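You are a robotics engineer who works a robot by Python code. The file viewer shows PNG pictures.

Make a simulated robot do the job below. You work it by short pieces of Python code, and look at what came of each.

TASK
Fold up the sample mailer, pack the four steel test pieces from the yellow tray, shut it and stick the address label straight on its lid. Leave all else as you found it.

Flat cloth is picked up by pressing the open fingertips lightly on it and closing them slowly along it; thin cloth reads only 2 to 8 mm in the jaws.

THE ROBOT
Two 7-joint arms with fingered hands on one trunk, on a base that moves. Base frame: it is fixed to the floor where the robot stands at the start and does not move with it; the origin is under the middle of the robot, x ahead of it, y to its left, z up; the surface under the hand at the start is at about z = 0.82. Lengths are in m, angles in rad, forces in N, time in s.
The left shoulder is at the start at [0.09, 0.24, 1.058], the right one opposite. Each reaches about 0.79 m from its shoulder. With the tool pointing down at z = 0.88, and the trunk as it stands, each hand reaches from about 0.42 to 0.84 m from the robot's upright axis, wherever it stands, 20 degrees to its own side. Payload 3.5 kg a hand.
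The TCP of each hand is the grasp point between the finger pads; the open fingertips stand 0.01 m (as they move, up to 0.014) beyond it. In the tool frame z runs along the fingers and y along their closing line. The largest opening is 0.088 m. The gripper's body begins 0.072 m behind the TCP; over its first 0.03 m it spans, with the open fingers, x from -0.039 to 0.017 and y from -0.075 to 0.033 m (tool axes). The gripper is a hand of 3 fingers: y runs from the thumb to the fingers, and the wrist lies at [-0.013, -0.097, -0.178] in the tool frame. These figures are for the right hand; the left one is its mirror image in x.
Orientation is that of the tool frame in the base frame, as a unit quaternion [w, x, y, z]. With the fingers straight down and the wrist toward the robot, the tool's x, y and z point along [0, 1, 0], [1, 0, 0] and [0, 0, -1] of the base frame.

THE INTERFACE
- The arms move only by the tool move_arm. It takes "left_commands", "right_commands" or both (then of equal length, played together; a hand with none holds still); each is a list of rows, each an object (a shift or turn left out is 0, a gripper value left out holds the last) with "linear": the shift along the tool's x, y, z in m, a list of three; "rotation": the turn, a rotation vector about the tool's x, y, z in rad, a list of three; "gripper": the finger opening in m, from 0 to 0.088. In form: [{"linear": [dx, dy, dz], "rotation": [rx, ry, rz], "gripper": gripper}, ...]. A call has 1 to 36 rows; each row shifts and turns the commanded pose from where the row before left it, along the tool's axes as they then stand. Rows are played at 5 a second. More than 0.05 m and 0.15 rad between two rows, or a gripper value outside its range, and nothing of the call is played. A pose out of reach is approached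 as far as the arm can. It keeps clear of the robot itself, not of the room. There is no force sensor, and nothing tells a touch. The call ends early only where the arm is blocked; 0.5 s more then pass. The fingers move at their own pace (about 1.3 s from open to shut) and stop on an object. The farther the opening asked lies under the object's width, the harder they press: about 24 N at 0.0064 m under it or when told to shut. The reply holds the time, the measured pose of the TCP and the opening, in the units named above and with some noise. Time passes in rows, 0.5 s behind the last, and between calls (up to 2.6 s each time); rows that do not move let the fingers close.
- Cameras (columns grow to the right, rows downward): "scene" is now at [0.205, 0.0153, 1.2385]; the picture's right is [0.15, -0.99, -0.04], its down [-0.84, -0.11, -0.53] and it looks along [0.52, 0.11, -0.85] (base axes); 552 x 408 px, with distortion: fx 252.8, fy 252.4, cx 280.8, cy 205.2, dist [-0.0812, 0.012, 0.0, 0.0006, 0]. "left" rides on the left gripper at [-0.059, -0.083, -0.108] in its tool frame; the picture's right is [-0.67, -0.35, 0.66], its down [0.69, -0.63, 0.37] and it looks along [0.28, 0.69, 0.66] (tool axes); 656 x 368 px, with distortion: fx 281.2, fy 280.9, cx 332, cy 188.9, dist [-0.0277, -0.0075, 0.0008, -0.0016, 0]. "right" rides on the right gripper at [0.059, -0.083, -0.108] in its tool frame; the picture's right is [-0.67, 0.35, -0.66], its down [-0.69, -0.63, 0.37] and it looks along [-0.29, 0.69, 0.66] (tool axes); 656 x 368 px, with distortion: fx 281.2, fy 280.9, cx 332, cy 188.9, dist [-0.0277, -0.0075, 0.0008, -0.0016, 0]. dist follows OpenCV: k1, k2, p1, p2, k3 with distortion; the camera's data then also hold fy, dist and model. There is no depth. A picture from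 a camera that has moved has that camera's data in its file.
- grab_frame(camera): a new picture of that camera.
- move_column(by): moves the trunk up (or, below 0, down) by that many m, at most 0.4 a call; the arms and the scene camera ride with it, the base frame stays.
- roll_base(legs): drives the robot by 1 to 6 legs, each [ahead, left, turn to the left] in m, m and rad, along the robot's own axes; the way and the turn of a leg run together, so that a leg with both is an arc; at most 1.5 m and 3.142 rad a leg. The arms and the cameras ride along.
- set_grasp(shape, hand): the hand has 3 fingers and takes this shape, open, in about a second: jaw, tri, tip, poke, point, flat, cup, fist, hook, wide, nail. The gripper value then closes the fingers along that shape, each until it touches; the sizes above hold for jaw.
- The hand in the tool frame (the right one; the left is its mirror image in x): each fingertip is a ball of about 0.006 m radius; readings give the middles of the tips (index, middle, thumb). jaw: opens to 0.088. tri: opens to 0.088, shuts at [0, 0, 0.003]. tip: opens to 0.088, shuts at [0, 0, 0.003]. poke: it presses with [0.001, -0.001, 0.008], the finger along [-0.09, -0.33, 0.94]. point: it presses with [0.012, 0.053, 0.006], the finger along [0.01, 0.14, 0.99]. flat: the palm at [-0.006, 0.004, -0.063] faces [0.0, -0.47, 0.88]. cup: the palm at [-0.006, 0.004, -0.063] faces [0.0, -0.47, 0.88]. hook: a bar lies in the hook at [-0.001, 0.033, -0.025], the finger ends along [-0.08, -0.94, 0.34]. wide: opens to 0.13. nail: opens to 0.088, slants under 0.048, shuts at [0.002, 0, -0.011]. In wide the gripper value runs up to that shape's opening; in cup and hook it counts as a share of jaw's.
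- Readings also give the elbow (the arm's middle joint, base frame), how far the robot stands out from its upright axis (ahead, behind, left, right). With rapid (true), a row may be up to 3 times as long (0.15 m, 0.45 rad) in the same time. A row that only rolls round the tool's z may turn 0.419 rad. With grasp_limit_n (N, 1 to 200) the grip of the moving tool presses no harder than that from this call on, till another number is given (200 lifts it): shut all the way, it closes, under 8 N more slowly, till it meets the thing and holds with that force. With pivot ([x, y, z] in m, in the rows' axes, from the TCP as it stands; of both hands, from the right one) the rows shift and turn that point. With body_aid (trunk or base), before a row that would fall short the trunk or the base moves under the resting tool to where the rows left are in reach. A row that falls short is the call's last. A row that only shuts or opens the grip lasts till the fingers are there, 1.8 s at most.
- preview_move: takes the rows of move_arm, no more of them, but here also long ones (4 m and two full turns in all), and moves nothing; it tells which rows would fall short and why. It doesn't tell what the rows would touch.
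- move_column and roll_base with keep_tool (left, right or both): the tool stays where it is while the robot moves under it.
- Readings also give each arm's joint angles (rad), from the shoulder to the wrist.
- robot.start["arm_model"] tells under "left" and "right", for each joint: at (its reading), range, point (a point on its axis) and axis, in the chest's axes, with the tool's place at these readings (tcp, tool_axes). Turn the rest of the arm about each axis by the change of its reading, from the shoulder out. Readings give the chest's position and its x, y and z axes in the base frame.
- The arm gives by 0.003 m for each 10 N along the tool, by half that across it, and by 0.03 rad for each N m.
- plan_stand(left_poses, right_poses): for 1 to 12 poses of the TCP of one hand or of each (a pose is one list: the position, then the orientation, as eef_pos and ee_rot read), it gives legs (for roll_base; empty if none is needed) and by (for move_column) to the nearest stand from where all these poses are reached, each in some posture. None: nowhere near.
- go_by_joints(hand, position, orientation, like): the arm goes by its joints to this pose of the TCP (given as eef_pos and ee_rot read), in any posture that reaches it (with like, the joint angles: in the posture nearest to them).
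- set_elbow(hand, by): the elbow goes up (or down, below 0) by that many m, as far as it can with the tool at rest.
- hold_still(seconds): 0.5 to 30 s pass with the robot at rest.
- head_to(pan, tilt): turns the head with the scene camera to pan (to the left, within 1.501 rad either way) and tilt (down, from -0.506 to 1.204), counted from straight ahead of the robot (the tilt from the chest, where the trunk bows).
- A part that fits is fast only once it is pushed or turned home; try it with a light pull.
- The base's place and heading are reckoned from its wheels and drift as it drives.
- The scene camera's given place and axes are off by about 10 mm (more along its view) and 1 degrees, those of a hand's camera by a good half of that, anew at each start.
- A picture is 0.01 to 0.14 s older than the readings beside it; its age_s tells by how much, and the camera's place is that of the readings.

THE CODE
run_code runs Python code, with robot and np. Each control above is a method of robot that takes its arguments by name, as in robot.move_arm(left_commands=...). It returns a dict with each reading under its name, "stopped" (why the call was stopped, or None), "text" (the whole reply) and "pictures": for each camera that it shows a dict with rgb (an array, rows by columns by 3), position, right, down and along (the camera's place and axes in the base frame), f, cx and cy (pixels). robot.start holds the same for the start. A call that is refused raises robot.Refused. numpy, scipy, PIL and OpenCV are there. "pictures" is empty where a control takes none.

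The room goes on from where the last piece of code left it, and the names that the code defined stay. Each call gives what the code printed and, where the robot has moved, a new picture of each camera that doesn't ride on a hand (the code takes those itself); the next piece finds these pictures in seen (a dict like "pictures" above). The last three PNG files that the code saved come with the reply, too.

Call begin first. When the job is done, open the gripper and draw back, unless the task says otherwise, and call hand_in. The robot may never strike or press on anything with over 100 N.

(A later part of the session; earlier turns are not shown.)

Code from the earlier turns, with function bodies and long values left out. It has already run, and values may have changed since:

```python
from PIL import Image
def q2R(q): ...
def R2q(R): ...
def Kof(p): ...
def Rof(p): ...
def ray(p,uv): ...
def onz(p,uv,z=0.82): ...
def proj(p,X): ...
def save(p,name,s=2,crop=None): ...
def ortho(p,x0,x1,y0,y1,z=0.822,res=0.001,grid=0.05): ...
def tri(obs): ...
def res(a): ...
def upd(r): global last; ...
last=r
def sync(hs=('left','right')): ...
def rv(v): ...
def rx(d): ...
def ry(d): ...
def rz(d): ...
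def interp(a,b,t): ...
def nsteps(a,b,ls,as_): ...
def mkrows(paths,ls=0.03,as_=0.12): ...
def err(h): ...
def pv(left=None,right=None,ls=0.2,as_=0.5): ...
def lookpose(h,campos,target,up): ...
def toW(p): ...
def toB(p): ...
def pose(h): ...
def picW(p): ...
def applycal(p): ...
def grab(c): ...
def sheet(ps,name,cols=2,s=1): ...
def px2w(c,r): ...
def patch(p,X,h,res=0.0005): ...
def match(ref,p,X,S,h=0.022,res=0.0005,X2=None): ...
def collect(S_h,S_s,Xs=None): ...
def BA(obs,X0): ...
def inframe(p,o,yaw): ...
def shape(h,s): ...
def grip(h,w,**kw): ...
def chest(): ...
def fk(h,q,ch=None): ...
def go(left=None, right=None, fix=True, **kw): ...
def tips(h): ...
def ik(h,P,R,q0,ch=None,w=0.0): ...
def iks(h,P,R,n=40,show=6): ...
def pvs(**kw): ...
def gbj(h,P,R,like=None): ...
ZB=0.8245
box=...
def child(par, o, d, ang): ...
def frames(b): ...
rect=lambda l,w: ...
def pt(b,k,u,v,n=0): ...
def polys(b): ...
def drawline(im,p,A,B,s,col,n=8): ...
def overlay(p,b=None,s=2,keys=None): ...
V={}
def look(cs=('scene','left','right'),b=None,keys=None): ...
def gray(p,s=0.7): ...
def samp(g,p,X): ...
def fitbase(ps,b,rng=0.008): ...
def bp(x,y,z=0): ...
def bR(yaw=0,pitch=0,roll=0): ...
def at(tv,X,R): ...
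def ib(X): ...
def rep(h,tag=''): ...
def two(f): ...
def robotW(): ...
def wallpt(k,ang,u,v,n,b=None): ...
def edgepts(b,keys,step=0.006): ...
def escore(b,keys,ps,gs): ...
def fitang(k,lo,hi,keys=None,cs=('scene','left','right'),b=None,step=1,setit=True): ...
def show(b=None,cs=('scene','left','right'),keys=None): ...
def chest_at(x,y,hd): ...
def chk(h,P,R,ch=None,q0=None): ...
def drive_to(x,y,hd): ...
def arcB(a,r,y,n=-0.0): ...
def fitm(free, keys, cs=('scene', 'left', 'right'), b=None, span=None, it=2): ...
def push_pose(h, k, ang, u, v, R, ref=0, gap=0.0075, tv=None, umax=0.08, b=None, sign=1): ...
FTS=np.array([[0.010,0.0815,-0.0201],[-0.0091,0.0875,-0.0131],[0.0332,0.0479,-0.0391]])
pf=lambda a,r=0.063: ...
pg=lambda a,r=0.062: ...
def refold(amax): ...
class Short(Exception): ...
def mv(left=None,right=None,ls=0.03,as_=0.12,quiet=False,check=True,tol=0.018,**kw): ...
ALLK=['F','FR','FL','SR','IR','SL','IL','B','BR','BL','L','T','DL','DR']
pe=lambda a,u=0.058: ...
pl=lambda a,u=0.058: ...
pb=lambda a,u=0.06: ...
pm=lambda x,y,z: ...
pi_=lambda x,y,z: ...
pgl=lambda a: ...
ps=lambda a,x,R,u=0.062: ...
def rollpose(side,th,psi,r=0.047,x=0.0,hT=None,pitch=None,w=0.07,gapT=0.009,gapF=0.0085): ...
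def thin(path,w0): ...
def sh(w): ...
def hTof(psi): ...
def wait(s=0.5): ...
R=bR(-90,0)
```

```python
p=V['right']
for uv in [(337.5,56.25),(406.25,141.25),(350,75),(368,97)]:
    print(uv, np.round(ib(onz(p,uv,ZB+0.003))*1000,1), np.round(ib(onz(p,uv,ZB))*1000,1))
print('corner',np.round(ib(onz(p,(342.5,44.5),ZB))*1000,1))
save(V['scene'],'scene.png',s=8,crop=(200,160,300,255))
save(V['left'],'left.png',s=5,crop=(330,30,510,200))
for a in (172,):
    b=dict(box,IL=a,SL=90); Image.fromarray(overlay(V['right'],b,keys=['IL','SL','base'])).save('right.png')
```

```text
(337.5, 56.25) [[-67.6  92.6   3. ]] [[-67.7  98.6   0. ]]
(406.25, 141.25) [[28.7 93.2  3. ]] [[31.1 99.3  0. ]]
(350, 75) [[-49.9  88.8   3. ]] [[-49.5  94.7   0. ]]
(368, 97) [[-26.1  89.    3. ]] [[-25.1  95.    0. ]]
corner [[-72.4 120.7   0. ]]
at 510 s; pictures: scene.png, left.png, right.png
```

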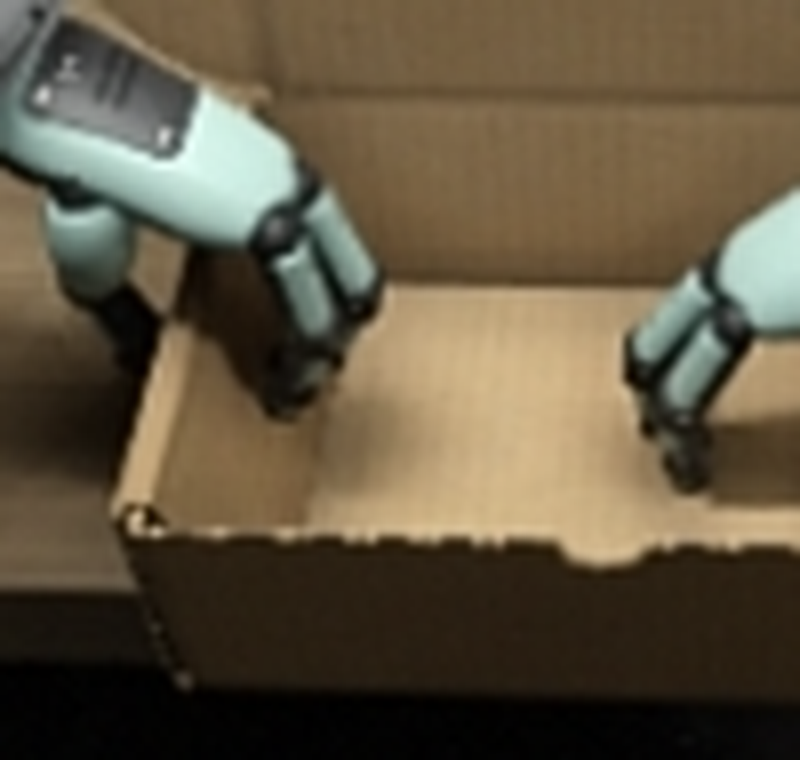

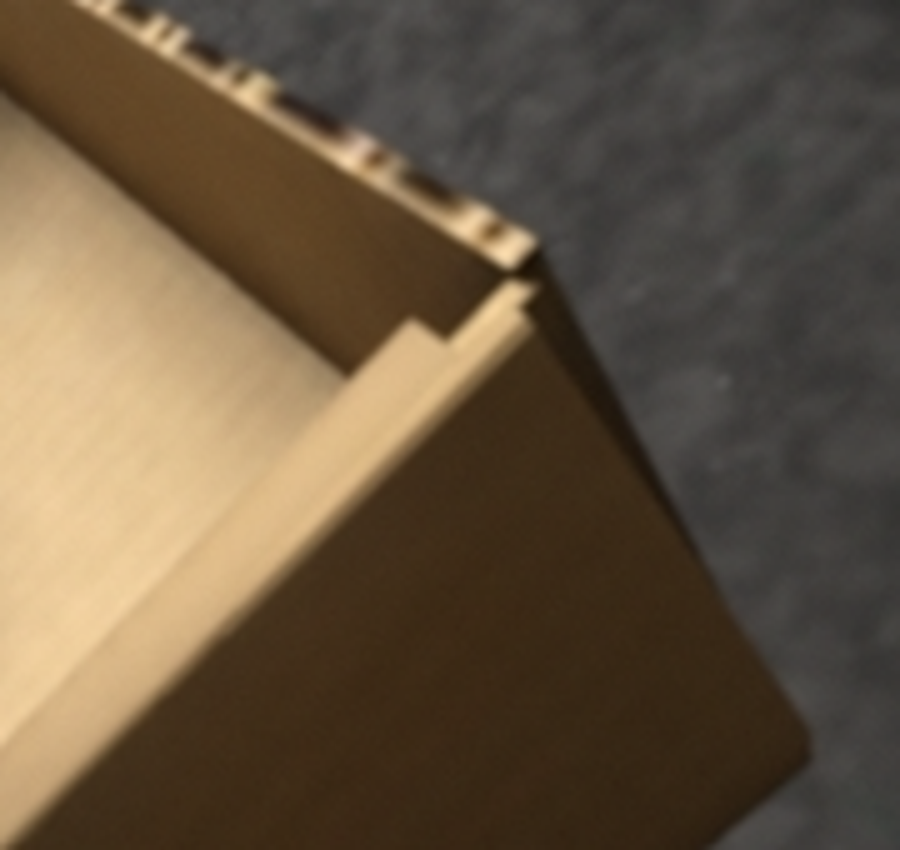

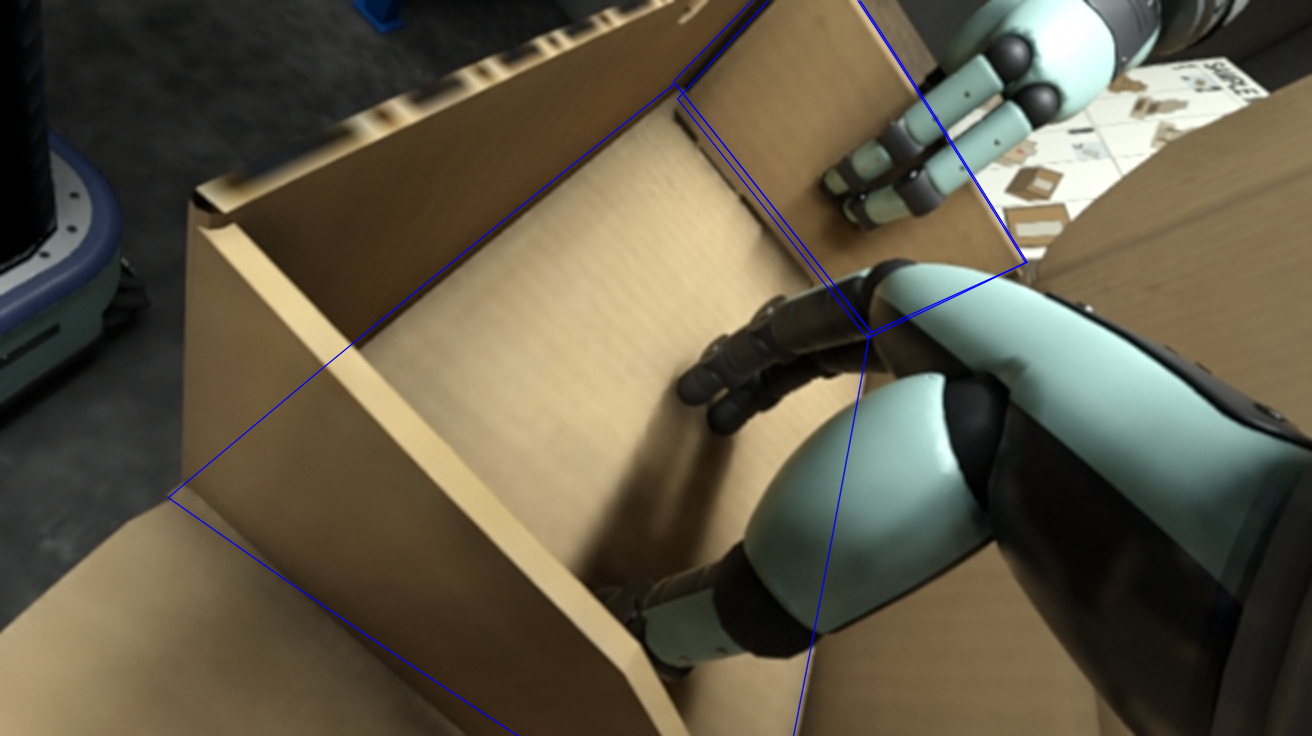

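```python
mv(left=[(bp(0,0.111,0.038),bR(-90,0),0.03)],ls=0.012); wait(0.5); rep('left')
mv(left=[(bp(0,0.109,0.024),bR(-90,-5),0.034)],ls=0.005); rep('left')
mv(left=[(bp(0,0.111,0.024),bR(-90,-5),0.0)],ls=0.005); wait(1.0); rep('left')
look(b=None)
save(V['right'],'right.png',s=4,crop=(300,0,560,200)); save(V['scene'],'scene.png',s=8,crop=(200,160,300,255))
```

```text
left at [0.3582 0.153  0.8623] err mm [-0.5 -0.4 -0.2] deg [ 0.   0.1 -0.1] grip 0.0236
 left err [ 0.3 -1.5 -0.4] [ 0.   0.1 -0.1] tips(box mm) [[-5.0, 87.8, 34.3], [9.4, 88.7, 35.7], [-0.1, 129.5, 34.8]] w 0.0314
left at [0.3575 0.1512 0.8479] err mm [-1.2 -0.2 -0.6] deg [-0.2 -0.  -0.3] grip 0.0363
 left err [-1.2 -0.2 -0.6] [-0.2 -0.  -0.3] tips(box mm) [[-5.4, 84.7, 18.8], [8.1, 83.9, 17.7], [-1.7, 132.9, 23.0]] w 0.0363
left at [0.3592 0.1523 0.8479] err mm [ 0.5 -1.2 -0.6] deg [-0.2 -0.  -0.3] grip 0.0308
 left err [ 0.1  3.3 -1.7] [-0.   0.2 -0. ] tips(box mm) [[-4.7, 98.9, 19.6], [8.5, 97.5, 18.9], [-0.1, 126.6, 22.5]] w 0.0224
at 516 s; pictures: scene, left.png, right.png, scene.png
```

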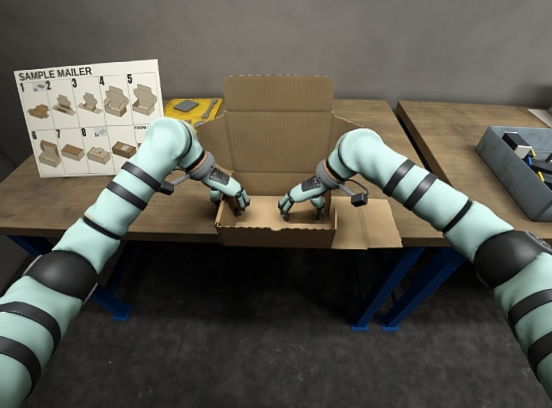

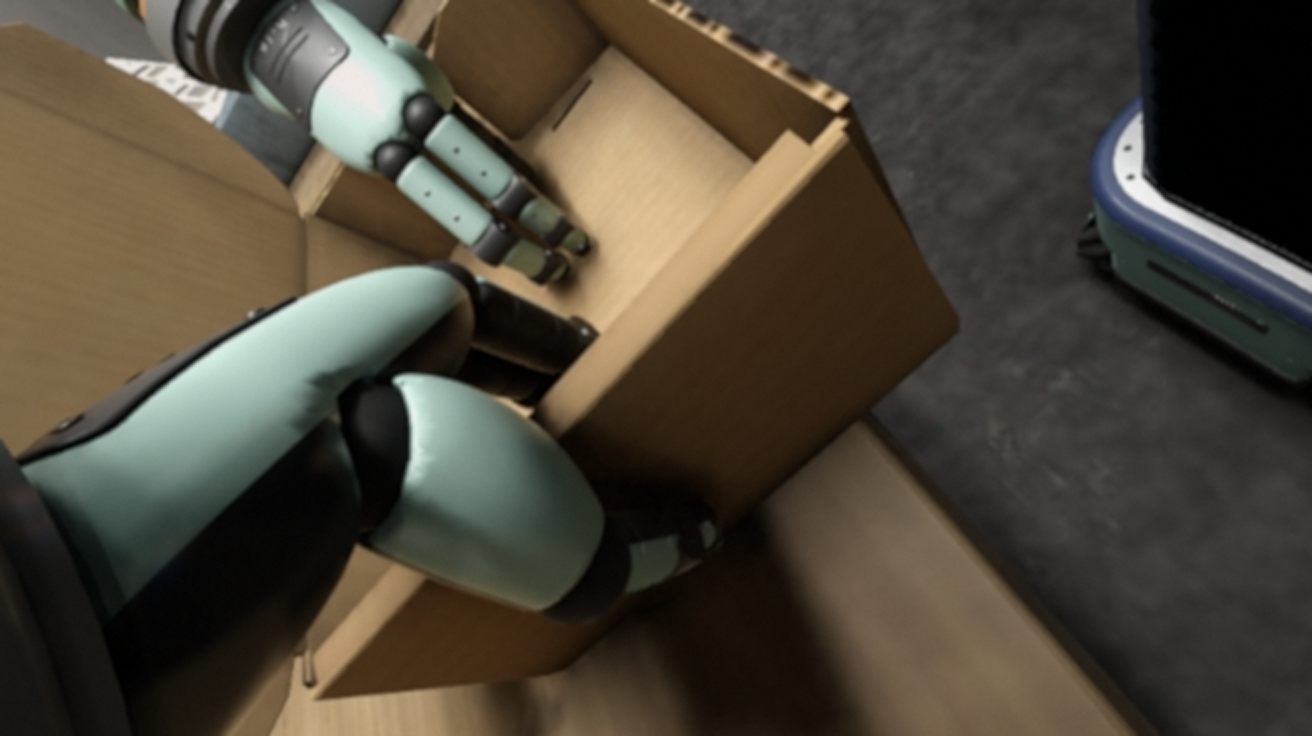

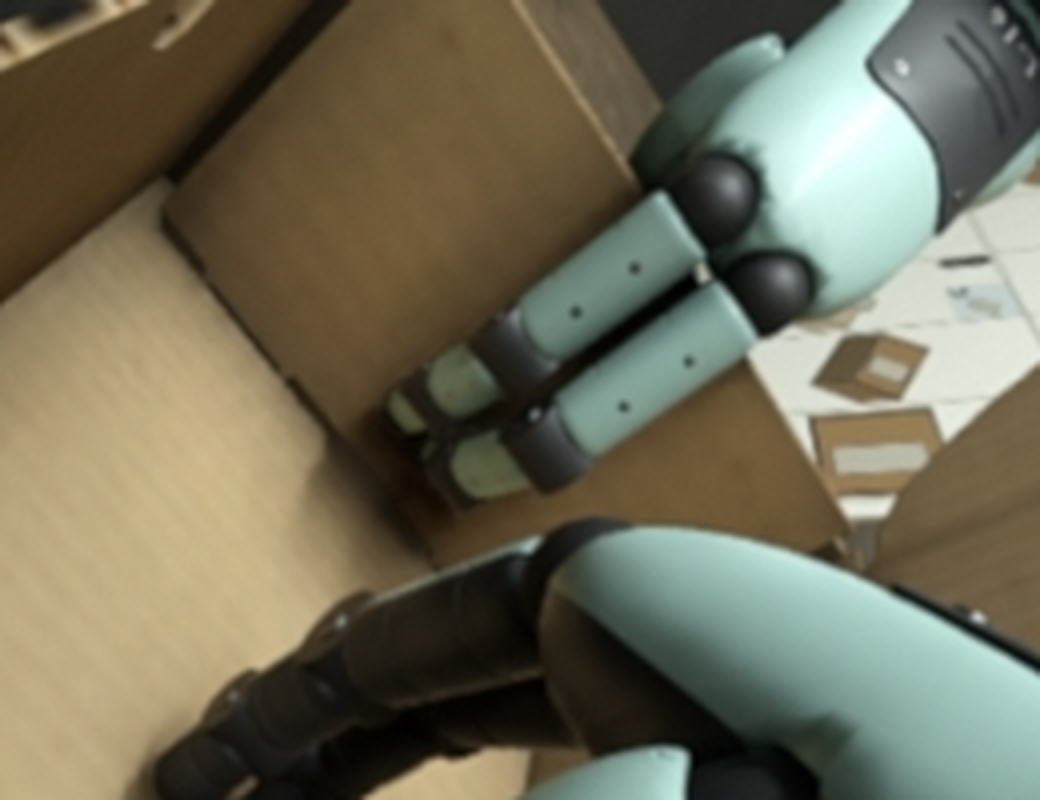

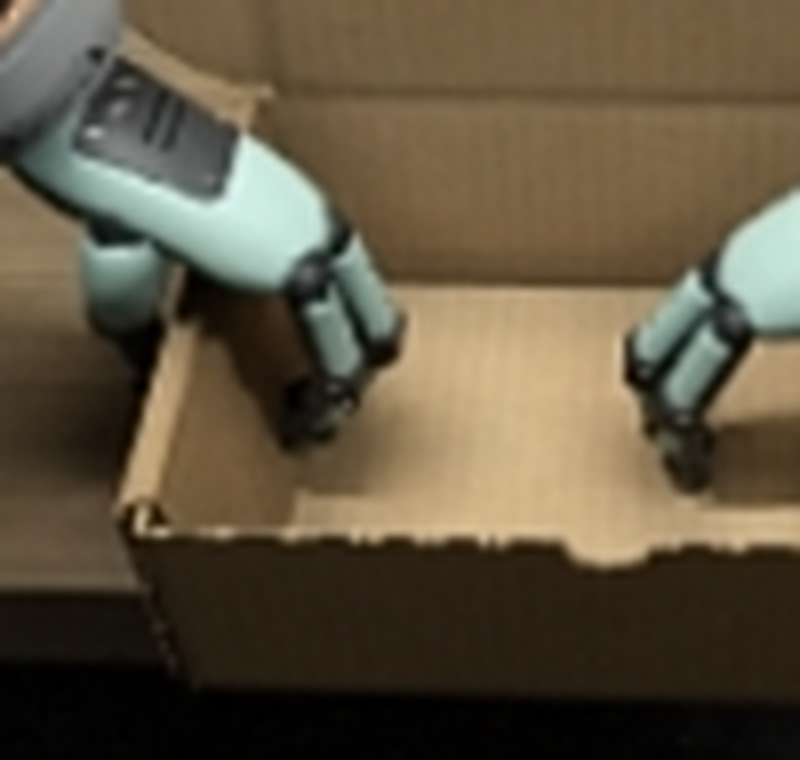

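```python
for pt_,y in ((-1,0.113),(3,0.1135),(7,0.114)):
    mv(left=[(bp(0,y,0.024),bR(-90,pt_),None)],ls=0.005,as_=0.04,quiet=True); rep('left',pt_)
wait(0.6); rep('left'); rep('right')
look(b=None)
save(V['right'],'right.png',s=4,crop=(300,0,560,200)); save(V['scene'],'scene.png',s=8,crop=(200,160,300,255))
```

```text
-1 left err [ 0.6  3.1 -1. ] [ 0.1 -0.1  0.1] tips(box mm) [[-4.5, 101.9, 20.5], [9.5, 100.1, 20.6], [0.7, 125.6, 22.7]] w 0.0205
3 left err [ 0.7  3.7 -2.4] [ 0.3  0.2 -0. ] tips(box mm) [[-4.5, 102.8, 20.1], [9.4, 101.0, 20.2], [0.6, 126.5, 21.2]] w 0.0195
7 left err [ 0.4  3.7 -2.2] [ 0.2  0.3 -0.4] tips(box mm) [[-4.9, 103.0, 22.0], [9.0, 103.0, 21.9], [0.7, 125.2, 20.8]] w 0.0194
 left err [ 0.4  3.7 -2.2] [ 0.5  0.4 -0.3] tips(box mm) [[-4.8, 103.0, 21.9], [9.1, 103.0, 21.8], [0.7, 125.2, 20.8]] w 0.0194
 right err [-2.1 -0.3  7.8] [ 1.4 -0.4  0.2] tips(box mm) [[-9.5, -18.2, 4.8], [6.4, -18.2, 5.4], [-2.9, -91.8, 7.1]] w 0.059
at 520 s; pictures: scene, left.png, right.png, scene.png
```

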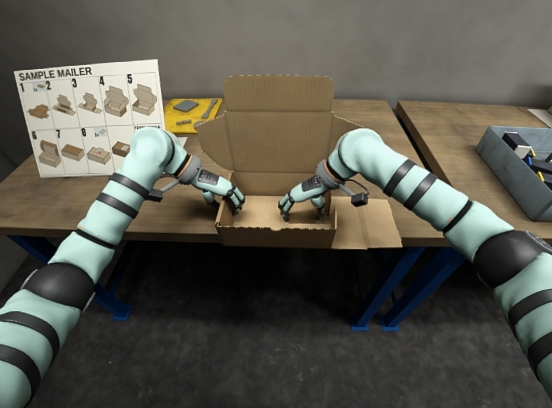

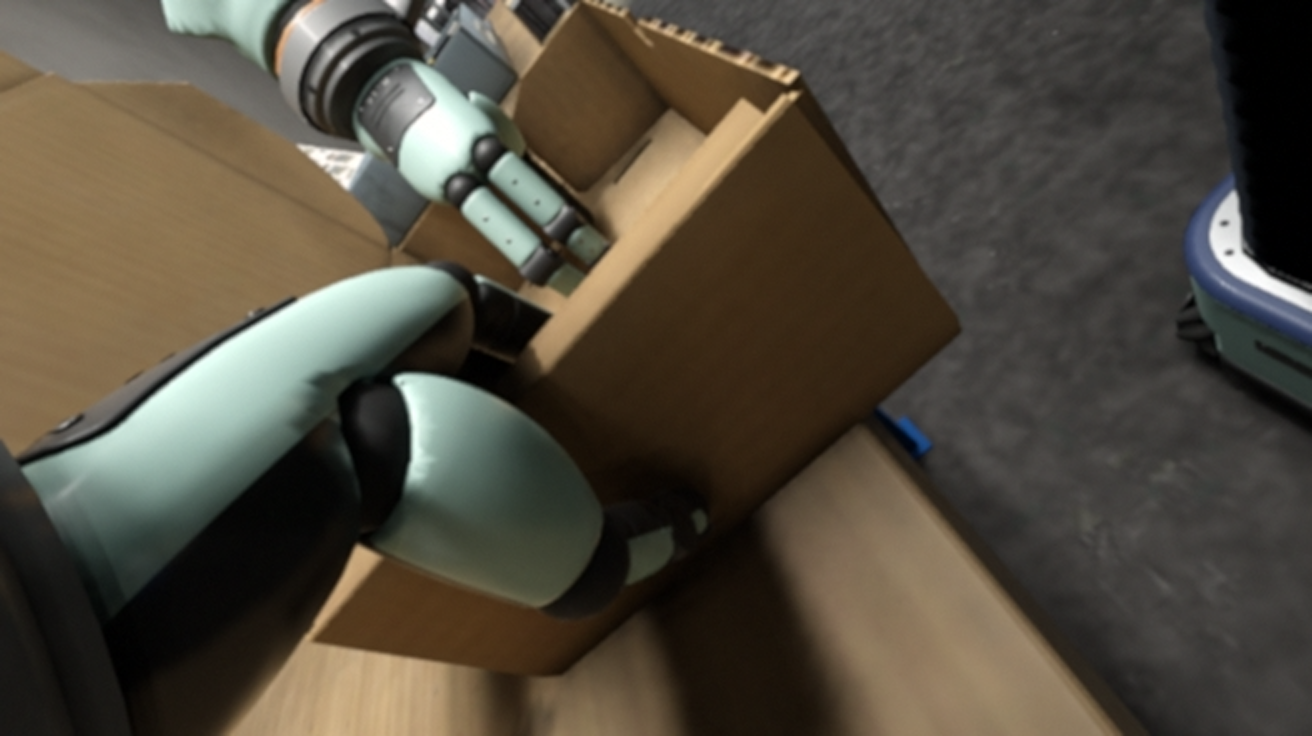

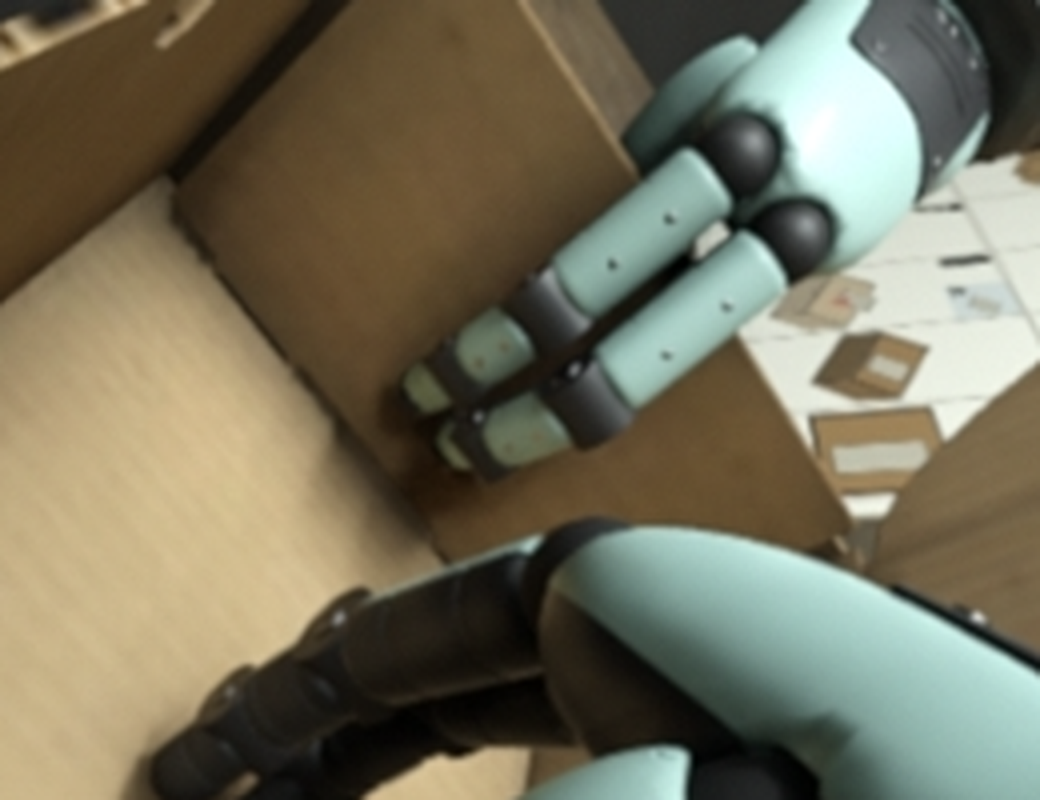

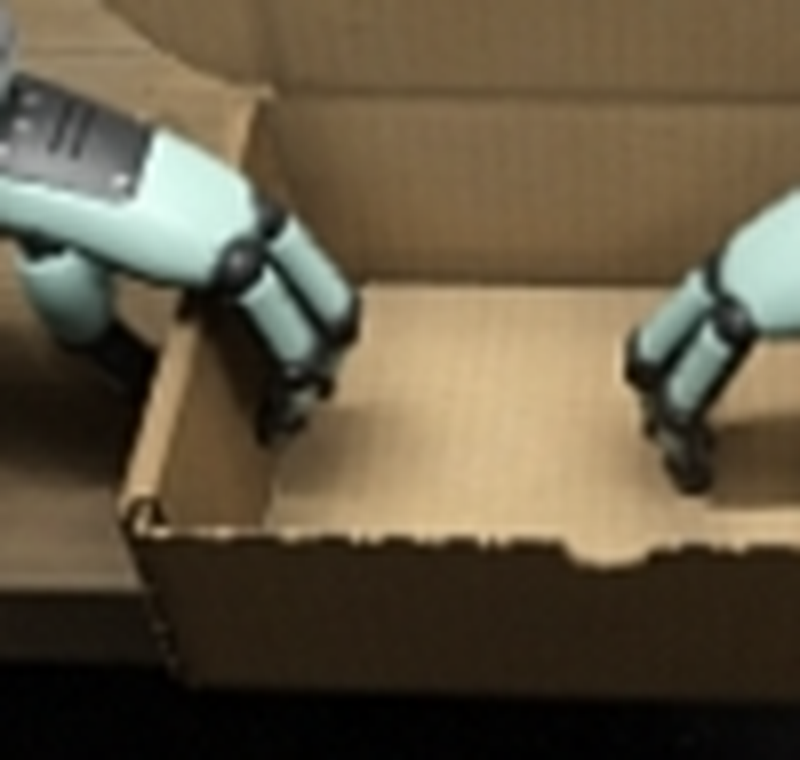

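```python
for pt_,y in ((3,0.116),(-1,0.116)):
    mv(left=[(bp(0,y,0.023),bR(-90,pt_),None)],ls=0.005,as_=0.04,quiet=True); rep('left',pt_)
mv(left=[(bp(0,0.1145,0.024),bR(-90,2),0.04)],ls=0.005); wait(1.0); rep('left')
mv(left=[(bp(0,0.1145,0.11),bR(-90,2),None)],ls=0.02); wait(1.0); rep('right')
box['IL']=180; box['SL']=90
look(b=None)
save(V['right'],'right.png',s=4,crop=(300,0,560,200)); save(V['scene'],'scene.png',s=8,crop=(200,160,300,255))
```

```text
3 left err [-0.   3.  -1.5] [ 0.3  0.3 -0. ] tips(box mm) [[-3.8, 108.5, 20.9], [9.5, 108.0, 20.9], [-0.2, 124.7, 20.7]] w 0.0149
-1 left err [ 0.3  2.8 -1.3] [ 0.2  0.3 -0.4] tips(box mm) [[-3.6, 108.4, 20.4], [9.7, 107.9, 20.3], [0.1, 124.6, 21.3]] w 0.0138
left at [0.3573 0.158  0.8487] err mm [-1.5  1.   0.2] deg [ 0.1  0.3 -0.2] grip 0.0177
 left err [-1.7 -1.  -1.7] [-0.   0.2 -0.4] tips(box mm) [[-7.3, 88.7, 20.0], [7.9, 88.0, 20.7], [-1.5, 140.2, 18.9]] w 0.0393
left at [0.361  0.1563 0.9325] err mm [ 2.2 -0.7 -2. ] deg [ 0.1  0.2 -0.3] grip 0.0393
 right err [ 0.1 -1.2  9. ] [ 1.5 -0.6 -0. ] tips(box mm) [[-6.0, -19.9, 6.4], [8.4, -20.0, 7.5], [-0.9, -92.7, 8.2]] w 0.0595
at 525 s; pictures: scene, left.png, right.png, scene.png
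```

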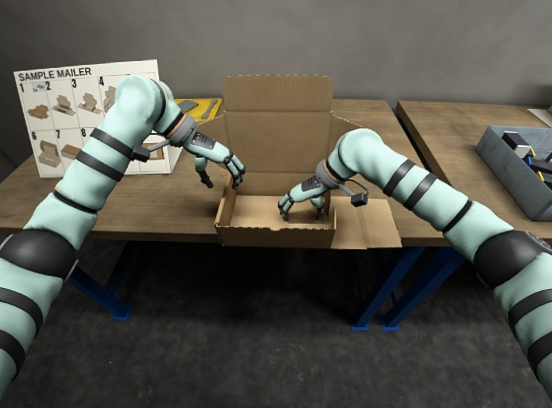

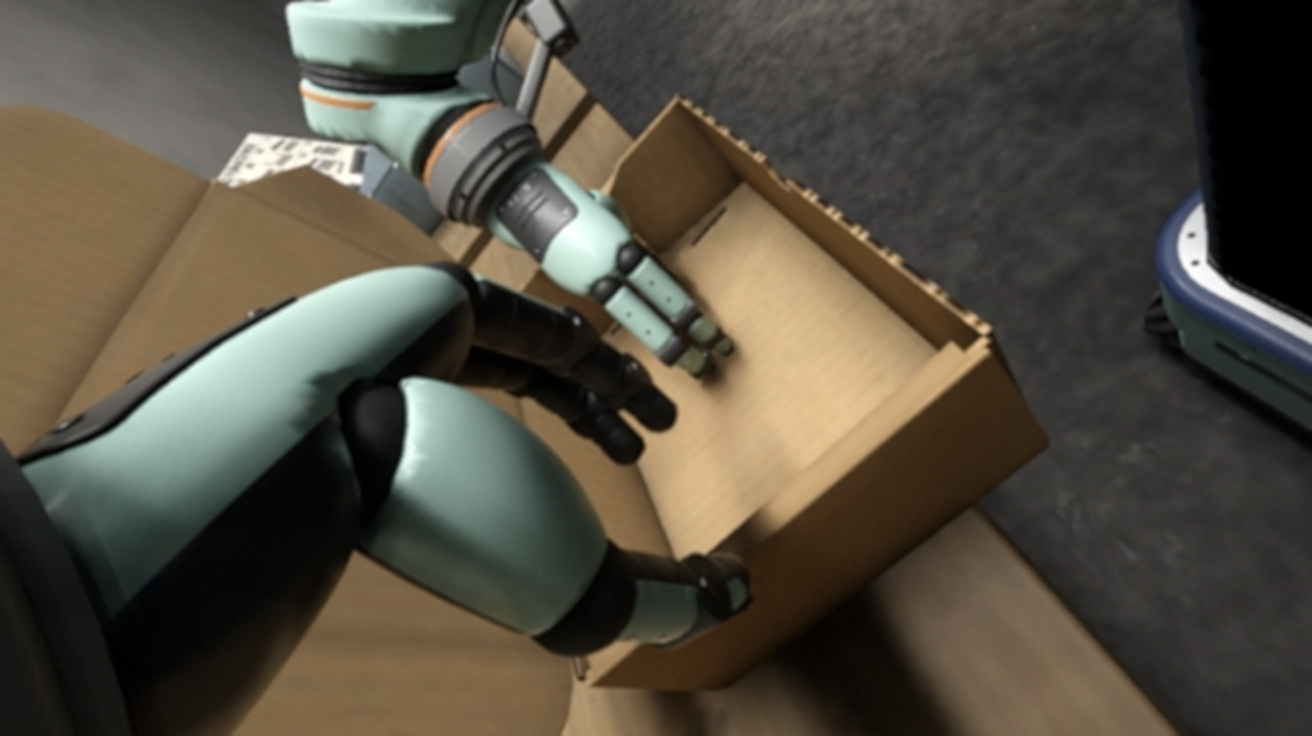

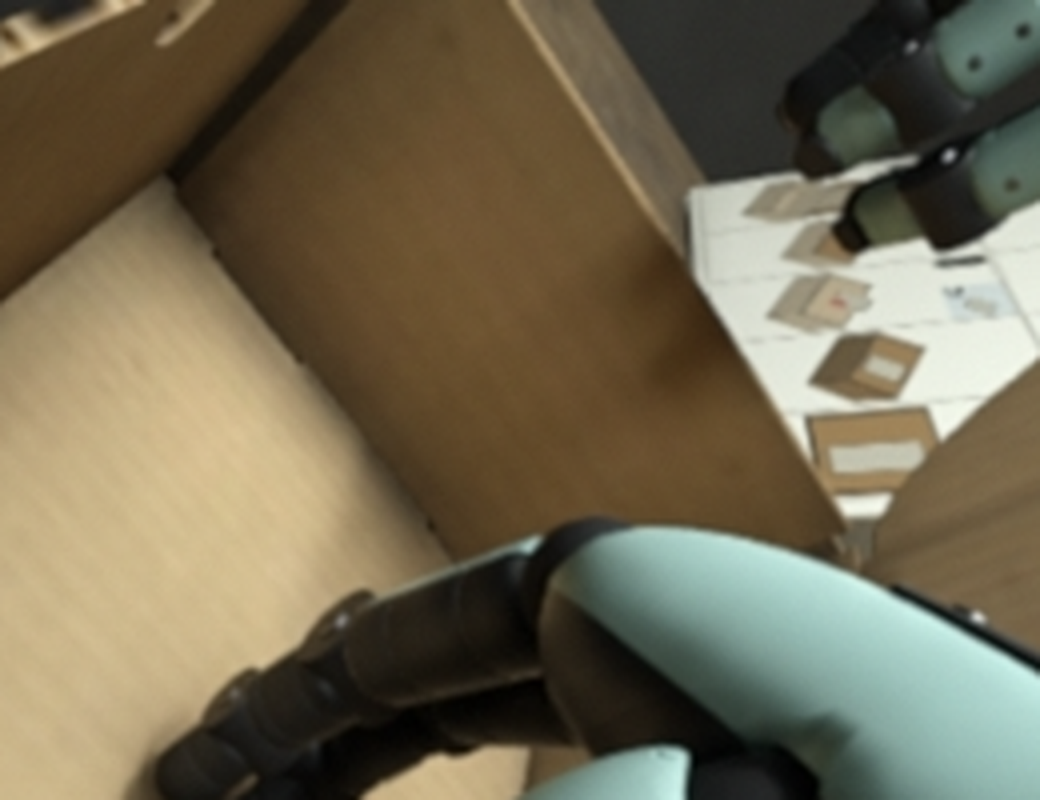

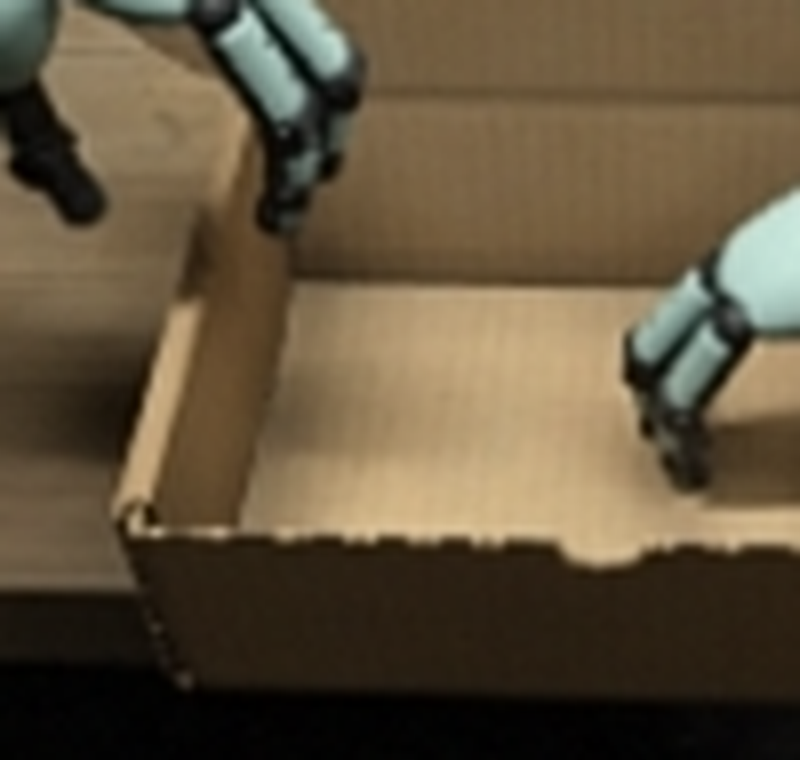

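```python
mv(right=[(bp(0,-0.052,0.02),None),(bp(0,-0.05,0.11),None)],ls=0.015,quiet=True)
go(right=[(bp(-0.02,-0.2,0.13),bR(70,10))])
shape('right','flat')
go(left=[(bp(0,0.035,0.11),bR(-90,-2),0.07)])
go(left=[(bp(0,0.035,0.02),bR(-90,-2))])
mv(left=(bp(0,0.035,0.0),None),ls=0.005); rep('left')
look(); fitm(['x','y','yaw','F','B','FR','BR'],ALLK); show(box)
print(last['left_joint angles'],last['right_joint angles'])
```

```text
right at [ 0.3281 -0.1571  0.9544] err mm [-0.3 -0.4 -0.1] deg [-0.1  0.   0.1] grip 0.0598
left at [0.3546 0.0773 0.9364] err mm [-1.6 -0.2  1.9] deg [ 0.2 -0.  -0.3] grip 0.0698
left at [0.3559 0.0783 0.8435] err mm [-0.2  0.8 -1. ] deg [ 0.3 -0.3  0.3] grip 0.0698
left at [0.3549 0.0775 0.8322] err mm [-1.3  0.   7.7] deg [-1.5 -0.5  0.3] grip 0.0689
 left err [-1.3  0.   7.7] [-1.5 -0.5  0.3] tips(box mm) [[-5.9, -6.0, 4.8], [7.8, -5.7, 5.2], [-1.2, 76.3, 6.0]] w 0.0689
{'x': 0.3536, 'y': 0.0446, 'yaw': -1.8973, 'F': 86.1, 'B': 88.3, 'FR': 83.3, 'BR': 89.3} 5513
[1.176, 0.4, -0.496, 1.206, 1.843, -1.789, -0.349] [1.077, 1.145, -0.543, 1.689, 2.194, -1.37, -0.168]
at 536 s; pictures: scene, scene.png, left.png, right.png
```

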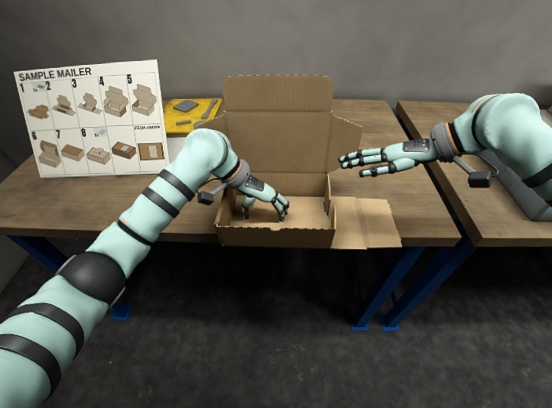

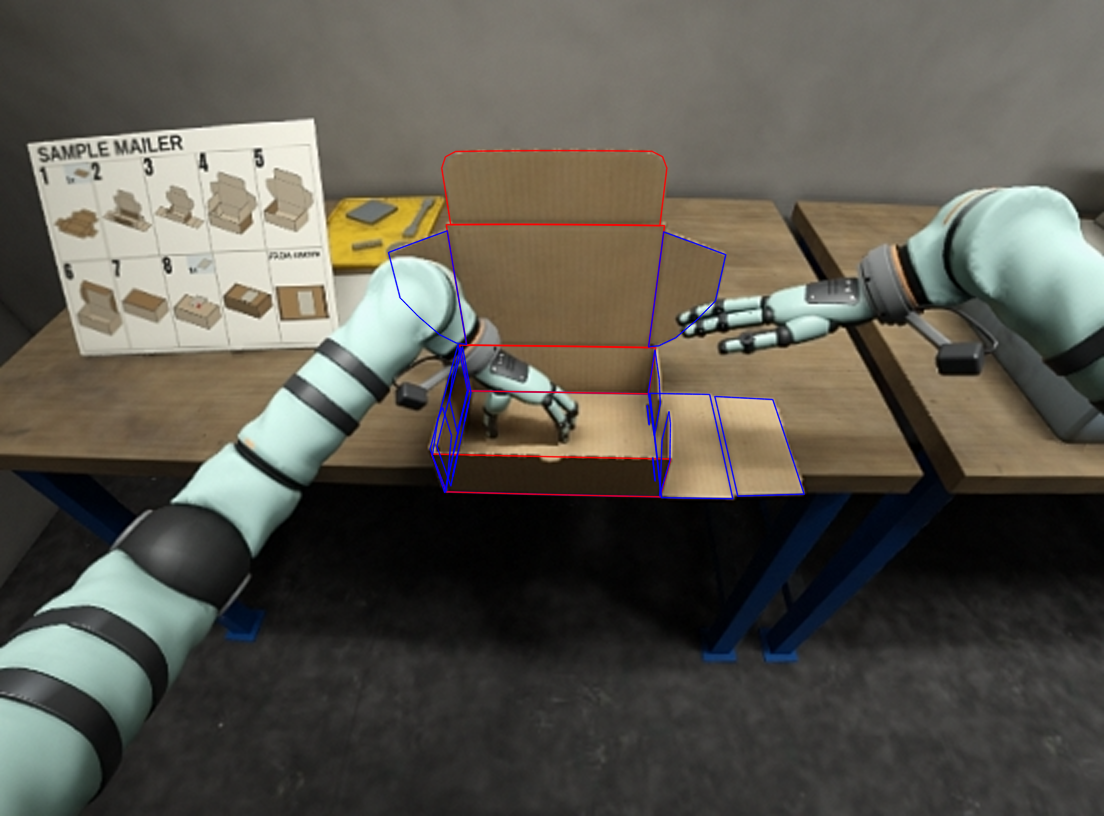

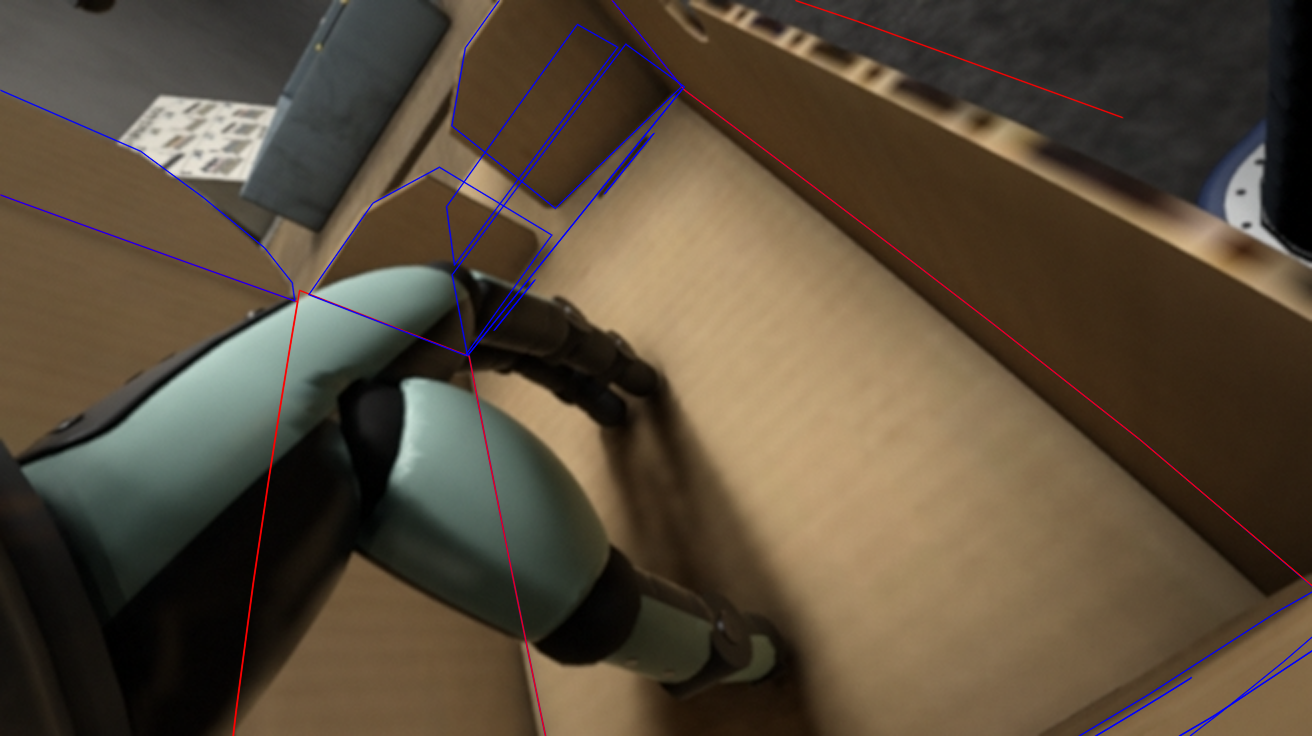

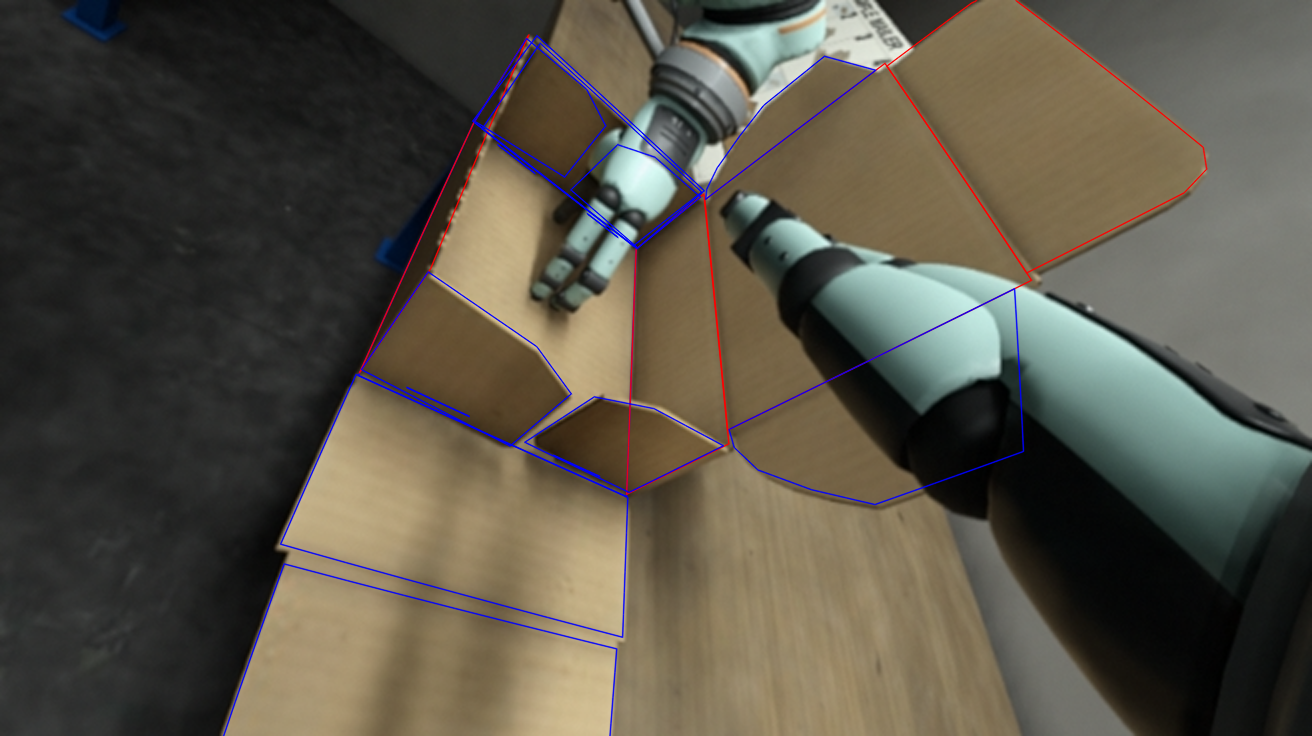

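```python
p=V['scene']
print('bin',[np.round(onz(p,uv,0.822),3) for uv in [(474,152.5),(537,220)]])
box['x']=0.3548; box['y']=0.0435
psr=lambda a,x,R,u=0.062:at(FTS[1],wallpt('SR',a,u,x,-0.009),R)
Ra=bR(62,20)
print(np.round(ib(wallpt('SR',0,0.062,-0.063,-0.009)),4))
go(right=[at(FTS[1],bp(-0.115,-0.18,0.12),Ra),at(FTS[1],bp(-0.115,-0.18,0.04),Ra),at(FTS[1],bp(-0.105,-0.18,-0.016),Ra),at(FTS[1],bp(-0.063,-0.18,-0.016),Ra)]); rep('right'); print(last['right_joint angles'])
mv(right=[psr(a,-0.063,Ra) for a in (0,8,16,24,30)],ls=0.006); rep('left'); rep('right')
box['SR']=32; look(b=box)
```

```text
bin [array([[ 0.624, -0.587,  0.822]]), array([[ 0.343, -0.608,  0.822]])]
[-0.063  -0.1795 -0.0097]
right at [ 0.2409 -0.1973  0.7649] err mm [ 1.7 -0.1 -1.4] deg [ 0.2 -0.  -0.2] grip 0.0
 right err [ 1.7 -0.1 -1.4] [ 0.2 -0.  -0.2] tips(box mm) [[-82.2, -179.1, -12.5], [-61.1, -181.0, -16.5], [-122.1, -202.0, -4.7]] w 0.0
[0.309, 1.073, -0.328, 1.871, 1.955, -0.841, -0.667]
right at [ 0.2423 -0.1937  0.8041] err mm [ 3.  -0.8 -0.7] deg [-0.1  0.1 -0.2] grip 0.0806
 left err [-0.3 -0.8  8.3] [-1.8 -0.8  0.2] tips(box mm) [[-5.8, -8.1, 4.5], [9.3, -8.3, 5.6], [0.1, 74.5, 6.4]] w 0.0699
 right err [ 3.  -0.8 -0.7] [-0.1  0.1 -0.2] tips(box mm) [[-80.5, -175.8, 24.4], [-60.5, -176.9, 23.5], [-120.8, -198.1, 34.3]] w 0.0806
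at 543 s; pictures: scene, scene.png, left.png, right.png
```

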